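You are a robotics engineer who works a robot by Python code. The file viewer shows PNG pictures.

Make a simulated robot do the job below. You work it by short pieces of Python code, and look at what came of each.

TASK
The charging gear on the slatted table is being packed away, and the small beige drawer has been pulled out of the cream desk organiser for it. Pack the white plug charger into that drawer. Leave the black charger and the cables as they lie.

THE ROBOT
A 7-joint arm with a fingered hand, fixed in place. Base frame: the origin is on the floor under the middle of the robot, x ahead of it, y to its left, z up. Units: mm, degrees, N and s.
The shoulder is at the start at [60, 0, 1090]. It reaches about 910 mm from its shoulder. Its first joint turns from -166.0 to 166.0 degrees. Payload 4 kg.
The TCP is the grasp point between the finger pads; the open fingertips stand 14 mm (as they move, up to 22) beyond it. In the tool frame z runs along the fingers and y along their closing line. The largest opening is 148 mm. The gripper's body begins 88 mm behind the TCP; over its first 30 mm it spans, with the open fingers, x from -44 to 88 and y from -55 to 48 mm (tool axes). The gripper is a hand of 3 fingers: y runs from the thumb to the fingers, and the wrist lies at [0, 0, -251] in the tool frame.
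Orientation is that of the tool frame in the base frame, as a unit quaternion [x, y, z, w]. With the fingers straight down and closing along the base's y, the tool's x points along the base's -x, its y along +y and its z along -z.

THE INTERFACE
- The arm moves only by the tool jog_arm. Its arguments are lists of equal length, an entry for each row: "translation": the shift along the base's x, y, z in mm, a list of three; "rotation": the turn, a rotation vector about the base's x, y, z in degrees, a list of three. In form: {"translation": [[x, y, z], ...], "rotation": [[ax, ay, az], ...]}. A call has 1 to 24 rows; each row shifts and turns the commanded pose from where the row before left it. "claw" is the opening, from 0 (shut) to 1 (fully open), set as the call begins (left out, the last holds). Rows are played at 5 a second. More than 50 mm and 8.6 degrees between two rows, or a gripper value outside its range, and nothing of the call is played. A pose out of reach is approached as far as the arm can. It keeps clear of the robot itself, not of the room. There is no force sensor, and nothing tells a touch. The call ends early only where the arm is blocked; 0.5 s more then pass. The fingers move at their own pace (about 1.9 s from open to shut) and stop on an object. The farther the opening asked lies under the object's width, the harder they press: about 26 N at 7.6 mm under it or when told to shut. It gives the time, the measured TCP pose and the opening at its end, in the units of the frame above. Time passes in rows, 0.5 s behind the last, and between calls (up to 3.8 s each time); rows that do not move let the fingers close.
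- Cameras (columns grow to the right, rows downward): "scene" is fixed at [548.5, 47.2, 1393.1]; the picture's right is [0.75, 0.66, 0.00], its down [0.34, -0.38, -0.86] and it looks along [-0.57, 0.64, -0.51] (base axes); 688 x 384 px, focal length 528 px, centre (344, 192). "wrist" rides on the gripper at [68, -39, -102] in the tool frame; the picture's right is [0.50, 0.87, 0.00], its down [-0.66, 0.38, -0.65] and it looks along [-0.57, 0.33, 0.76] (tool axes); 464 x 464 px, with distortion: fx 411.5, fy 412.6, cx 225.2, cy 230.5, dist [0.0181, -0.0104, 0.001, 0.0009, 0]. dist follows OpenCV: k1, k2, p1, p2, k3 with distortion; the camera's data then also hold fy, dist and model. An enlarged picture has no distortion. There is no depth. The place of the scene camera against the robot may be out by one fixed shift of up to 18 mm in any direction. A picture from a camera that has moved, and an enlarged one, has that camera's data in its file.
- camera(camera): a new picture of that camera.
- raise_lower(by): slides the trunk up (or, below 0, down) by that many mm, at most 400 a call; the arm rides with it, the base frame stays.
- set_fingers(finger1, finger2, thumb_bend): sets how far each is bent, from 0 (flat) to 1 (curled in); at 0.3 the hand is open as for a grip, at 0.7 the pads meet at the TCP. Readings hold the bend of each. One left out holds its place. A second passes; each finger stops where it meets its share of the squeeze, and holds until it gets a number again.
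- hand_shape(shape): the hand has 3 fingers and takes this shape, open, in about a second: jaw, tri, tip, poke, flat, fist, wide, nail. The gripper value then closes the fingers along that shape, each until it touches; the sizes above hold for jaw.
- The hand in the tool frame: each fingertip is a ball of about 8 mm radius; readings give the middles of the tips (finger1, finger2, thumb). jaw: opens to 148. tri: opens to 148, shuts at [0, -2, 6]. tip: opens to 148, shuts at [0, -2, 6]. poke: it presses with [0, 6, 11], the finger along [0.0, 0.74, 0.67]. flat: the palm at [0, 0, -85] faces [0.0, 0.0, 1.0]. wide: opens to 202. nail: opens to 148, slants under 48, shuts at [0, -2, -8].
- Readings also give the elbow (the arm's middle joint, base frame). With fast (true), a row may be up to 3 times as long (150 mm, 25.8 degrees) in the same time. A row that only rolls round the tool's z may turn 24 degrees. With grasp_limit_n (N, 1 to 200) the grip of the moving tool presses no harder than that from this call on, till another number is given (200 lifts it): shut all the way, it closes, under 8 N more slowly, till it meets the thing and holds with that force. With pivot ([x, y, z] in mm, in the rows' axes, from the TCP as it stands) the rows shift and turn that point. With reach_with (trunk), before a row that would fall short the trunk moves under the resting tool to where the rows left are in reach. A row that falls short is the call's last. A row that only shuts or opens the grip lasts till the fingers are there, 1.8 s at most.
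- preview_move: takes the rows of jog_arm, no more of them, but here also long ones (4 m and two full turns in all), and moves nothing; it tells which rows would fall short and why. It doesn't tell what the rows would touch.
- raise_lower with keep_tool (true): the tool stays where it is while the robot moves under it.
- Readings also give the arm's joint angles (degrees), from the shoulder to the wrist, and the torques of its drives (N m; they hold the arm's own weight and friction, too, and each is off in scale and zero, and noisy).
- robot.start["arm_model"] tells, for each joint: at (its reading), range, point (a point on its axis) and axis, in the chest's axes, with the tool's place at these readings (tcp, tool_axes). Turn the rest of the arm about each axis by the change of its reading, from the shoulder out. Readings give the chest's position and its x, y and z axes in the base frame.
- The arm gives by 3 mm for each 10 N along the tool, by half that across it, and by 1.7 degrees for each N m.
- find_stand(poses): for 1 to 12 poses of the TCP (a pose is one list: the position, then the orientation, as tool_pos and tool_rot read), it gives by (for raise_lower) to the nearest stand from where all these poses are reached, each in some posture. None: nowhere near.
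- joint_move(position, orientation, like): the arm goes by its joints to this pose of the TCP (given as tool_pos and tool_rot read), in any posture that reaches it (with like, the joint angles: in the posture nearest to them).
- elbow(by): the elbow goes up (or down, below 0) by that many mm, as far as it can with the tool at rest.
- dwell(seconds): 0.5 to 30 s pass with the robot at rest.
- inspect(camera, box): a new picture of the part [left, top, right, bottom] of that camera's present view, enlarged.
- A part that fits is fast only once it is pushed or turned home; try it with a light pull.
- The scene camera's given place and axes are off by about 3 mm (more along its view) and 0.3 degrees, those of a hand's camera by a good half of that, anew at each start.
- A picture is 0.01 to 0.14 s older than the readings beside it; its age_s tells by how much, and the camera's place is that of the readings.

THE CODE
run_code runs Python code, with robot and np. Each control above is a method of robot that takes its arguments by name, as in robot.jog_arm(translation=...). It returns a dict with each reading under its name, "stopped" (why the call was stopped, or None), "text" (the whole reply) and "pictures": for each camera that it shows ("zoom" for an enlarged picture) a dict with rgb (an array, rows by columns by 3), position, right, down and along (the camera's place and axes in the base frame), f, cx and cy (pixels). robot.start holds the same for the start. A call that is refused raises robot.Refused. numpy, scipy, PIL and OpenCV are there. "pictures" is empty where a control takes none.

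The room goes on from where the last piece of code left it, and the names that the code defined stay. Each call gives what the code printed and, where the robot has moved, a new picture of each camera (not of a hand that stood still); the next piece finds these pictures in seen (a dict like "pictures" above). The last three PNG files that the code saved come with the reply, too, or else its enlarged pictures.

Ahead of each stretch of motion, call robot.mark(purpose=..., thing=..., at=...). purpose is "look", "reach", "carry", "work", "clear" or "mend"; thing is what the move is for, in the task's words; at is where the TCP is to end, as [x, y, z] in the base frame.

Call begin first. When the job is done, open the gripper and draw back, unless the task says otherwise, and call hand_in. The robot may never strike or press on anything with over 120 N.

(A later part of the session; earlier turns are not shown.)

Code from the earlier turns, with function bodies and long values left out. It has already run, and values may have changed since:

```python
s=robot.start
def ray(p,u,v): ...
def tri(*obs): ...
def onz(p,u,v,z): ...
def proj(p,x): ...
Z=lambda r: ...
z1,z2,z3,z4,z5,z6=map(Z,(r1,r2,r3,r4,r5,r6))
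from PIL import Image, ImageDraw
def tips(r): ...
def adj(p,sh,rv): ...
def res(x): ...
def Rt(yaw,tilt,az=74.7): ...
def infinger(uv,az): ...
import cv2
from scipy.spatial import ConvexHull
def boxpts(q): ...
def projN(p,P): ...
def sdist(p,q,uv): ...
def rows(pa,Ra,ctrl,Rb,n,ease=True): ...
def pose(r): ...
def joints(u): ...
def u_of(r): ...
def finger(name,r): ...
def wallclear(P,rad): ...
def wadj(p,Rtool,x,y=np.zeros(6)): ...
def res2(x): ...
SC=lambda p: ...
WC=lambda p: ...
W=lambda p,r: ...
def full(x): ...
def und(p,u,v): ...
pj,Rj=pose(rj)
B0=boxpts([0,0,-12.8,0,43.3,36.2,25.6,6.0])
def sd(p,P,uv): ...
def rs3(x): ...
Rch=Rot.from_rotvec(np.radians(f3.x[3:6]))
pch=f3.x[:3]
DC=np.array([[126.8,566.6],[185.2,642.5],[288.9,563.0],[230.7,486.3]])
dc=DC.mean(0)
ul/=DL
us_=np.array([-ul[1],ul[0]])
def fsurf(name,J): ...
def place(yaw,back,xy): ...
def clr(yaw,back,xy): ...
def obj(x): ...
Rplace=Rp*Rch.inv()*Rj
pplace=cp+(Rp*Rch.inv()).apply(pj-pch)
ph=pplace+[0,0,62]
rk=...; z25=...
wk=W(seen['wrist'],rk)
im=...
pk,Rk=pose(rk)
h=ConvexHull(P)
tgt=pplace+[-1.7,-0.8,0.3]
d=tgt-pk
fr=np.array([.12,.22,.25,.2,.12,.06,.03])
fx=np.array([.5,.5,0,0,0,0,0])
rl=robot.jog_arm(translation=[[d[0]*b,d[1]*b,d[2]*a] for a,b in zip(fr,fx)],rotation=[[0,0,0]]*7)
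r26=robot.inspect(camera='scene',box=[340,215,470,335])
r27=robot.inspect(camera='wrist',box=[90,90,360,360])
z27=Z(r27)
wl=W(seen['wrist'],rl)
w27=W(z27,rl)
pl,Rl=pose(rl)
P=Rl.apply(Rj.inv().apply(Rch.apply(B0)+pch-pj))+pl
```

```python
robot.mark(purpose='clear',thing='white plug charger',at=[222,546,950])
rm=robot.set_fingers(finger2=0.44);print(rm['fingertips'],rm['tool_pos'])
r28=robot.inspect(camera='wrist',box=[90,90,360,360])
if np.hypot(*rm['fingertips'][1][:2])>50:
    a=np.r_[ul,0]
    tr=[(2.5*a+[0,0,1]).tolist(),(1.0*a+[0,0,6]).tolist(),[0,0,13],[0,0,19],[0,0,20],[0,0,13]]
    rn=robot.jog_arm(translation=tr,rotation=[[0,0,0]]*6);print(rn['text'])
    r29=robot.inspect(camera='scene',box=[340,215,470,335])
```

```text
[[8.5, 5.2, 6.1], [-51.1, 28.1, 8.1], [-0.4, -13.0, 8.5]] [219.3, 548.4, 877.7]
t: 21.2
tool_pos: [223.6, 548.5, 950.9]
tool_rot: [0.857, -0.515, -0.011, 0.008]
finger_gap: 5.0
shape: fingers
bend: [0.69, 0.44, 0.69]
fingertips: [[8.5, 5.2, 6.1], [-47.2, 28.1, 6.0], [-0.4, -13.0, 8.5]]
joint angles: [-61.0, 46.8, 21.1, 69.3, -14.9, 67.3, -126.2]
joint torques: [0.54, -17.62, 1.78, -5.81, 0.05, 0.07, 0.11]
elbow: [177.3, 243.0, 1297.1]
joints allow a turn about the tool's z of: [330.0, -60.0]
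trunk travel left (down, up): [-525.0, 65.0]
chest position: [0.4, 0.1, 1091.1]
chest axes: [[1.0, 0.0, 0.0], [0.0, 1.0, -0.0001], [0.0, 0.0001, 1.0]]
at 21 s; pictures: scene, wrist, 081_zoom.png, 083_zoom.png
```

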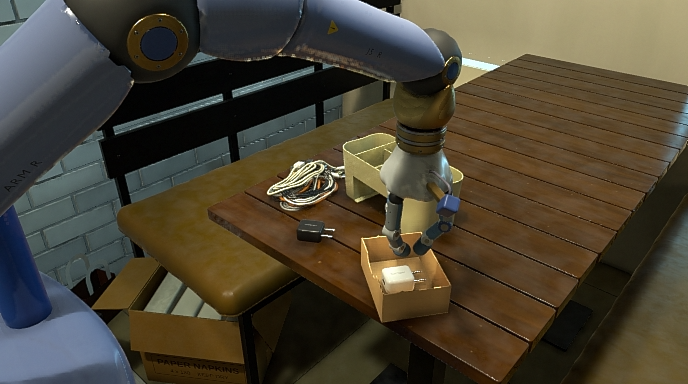

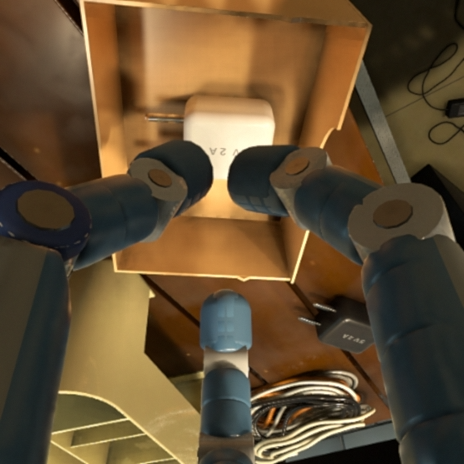

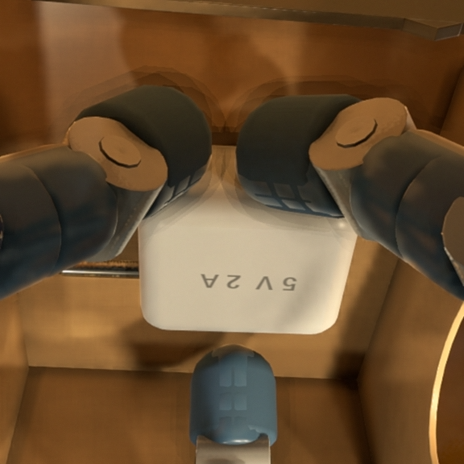

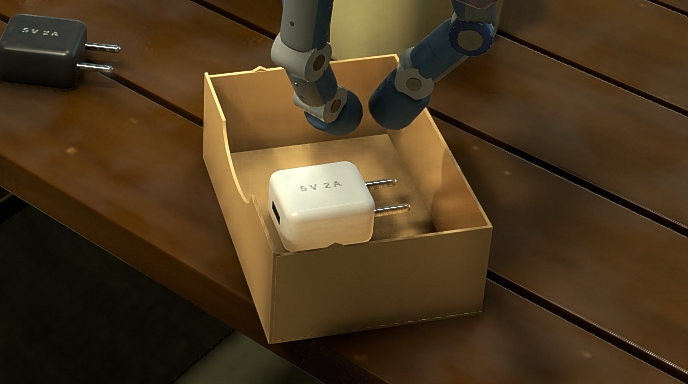

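```python
pn,Rn=pose(rn);end=np.array([205,470,1070.])
robot.mark(purpose='clear',thing='white plug charger',at=end.tolist())
ro=robot.jog_arm(**rows(pn,Rn,[pn+[0,-10,70],end],Rn,7),claw=1.0);print(ro['text'])
r30=robot.inspect(camera='scene',box=[250,125,530,335])
a=s['pictures']['scene']['rgb'];b=robot.camera(camera='scene')['pictures']['scene']['rgb']
Image.fromarray(np.hstack([a[110:350,240:540],b[110:350,240:540]])).resize((1500,600),Image.LANCZOS).save('cmp.png')
```

```text
t: 23.0
tool_pos: [204.4, 469.8, 1069.2]
tool_rot: [0.857, -0.515, -0.012, 0.007]
finger_gap: 147.1
shape: jaw
bend: [0.3, 0.29, 0.31]
fingertips: [[71.7, 41.0, 5.0], [-71.7, 40.3, 5.5], [-0.6, -81.9, 6.0]]
joint angles: [-55.8, 26.1, 23.1, 82.5, -8.9, 73.9, -128.6]
joint torques: [0.13, -13.65, 1.41, -5.38, 0.1, -0.03, 0.05]
elbow: [145.3, 153.0, 1381.6]
joints allow a turn about the tool's z of: [330.0, -80.0]
trunk travel left (down, up): [-525.0, 65.0]
chest position: [-0.3, -0.7, 1090.8]
chest axes: [[1.0, 0.0, 0.0], [0.0, 1.0, -0.0001], [0.0, 0.0001, 1.0]]
at 23 s; pictures: scene, wrist, cmp.png
```

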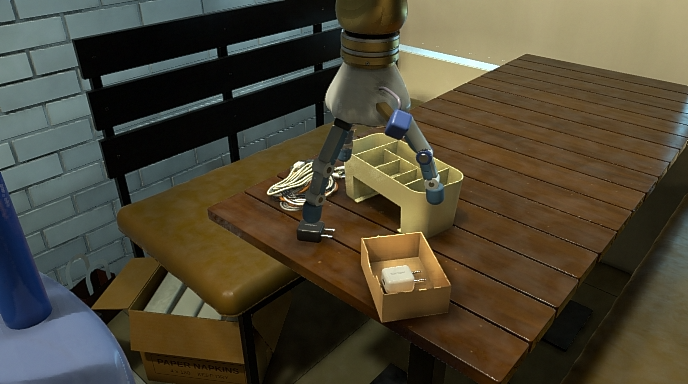

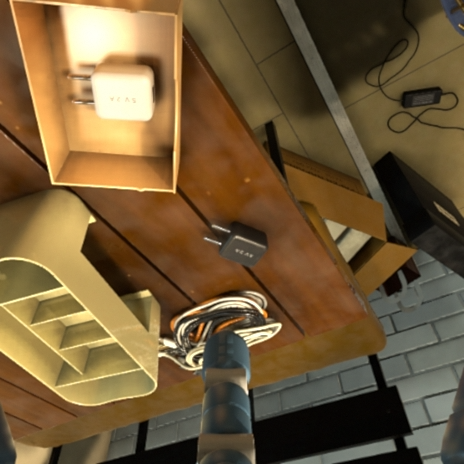

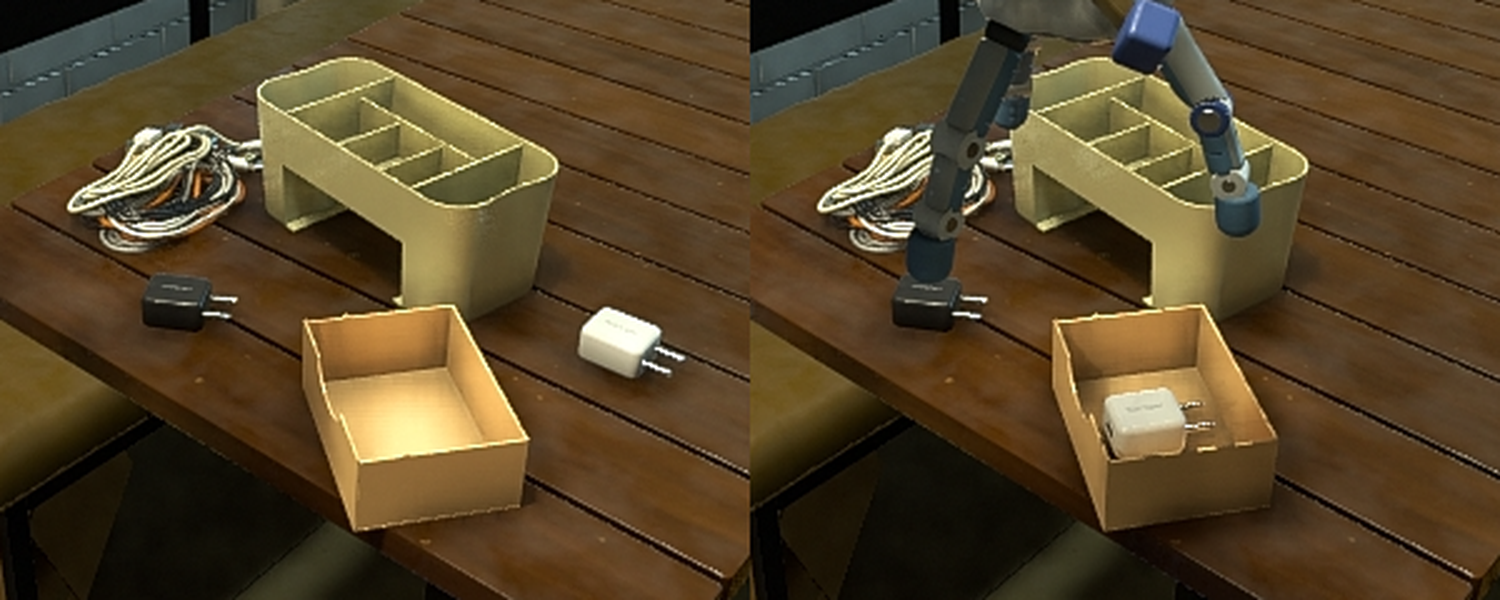

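Request:
hand_in()

```text
Handed in.
```

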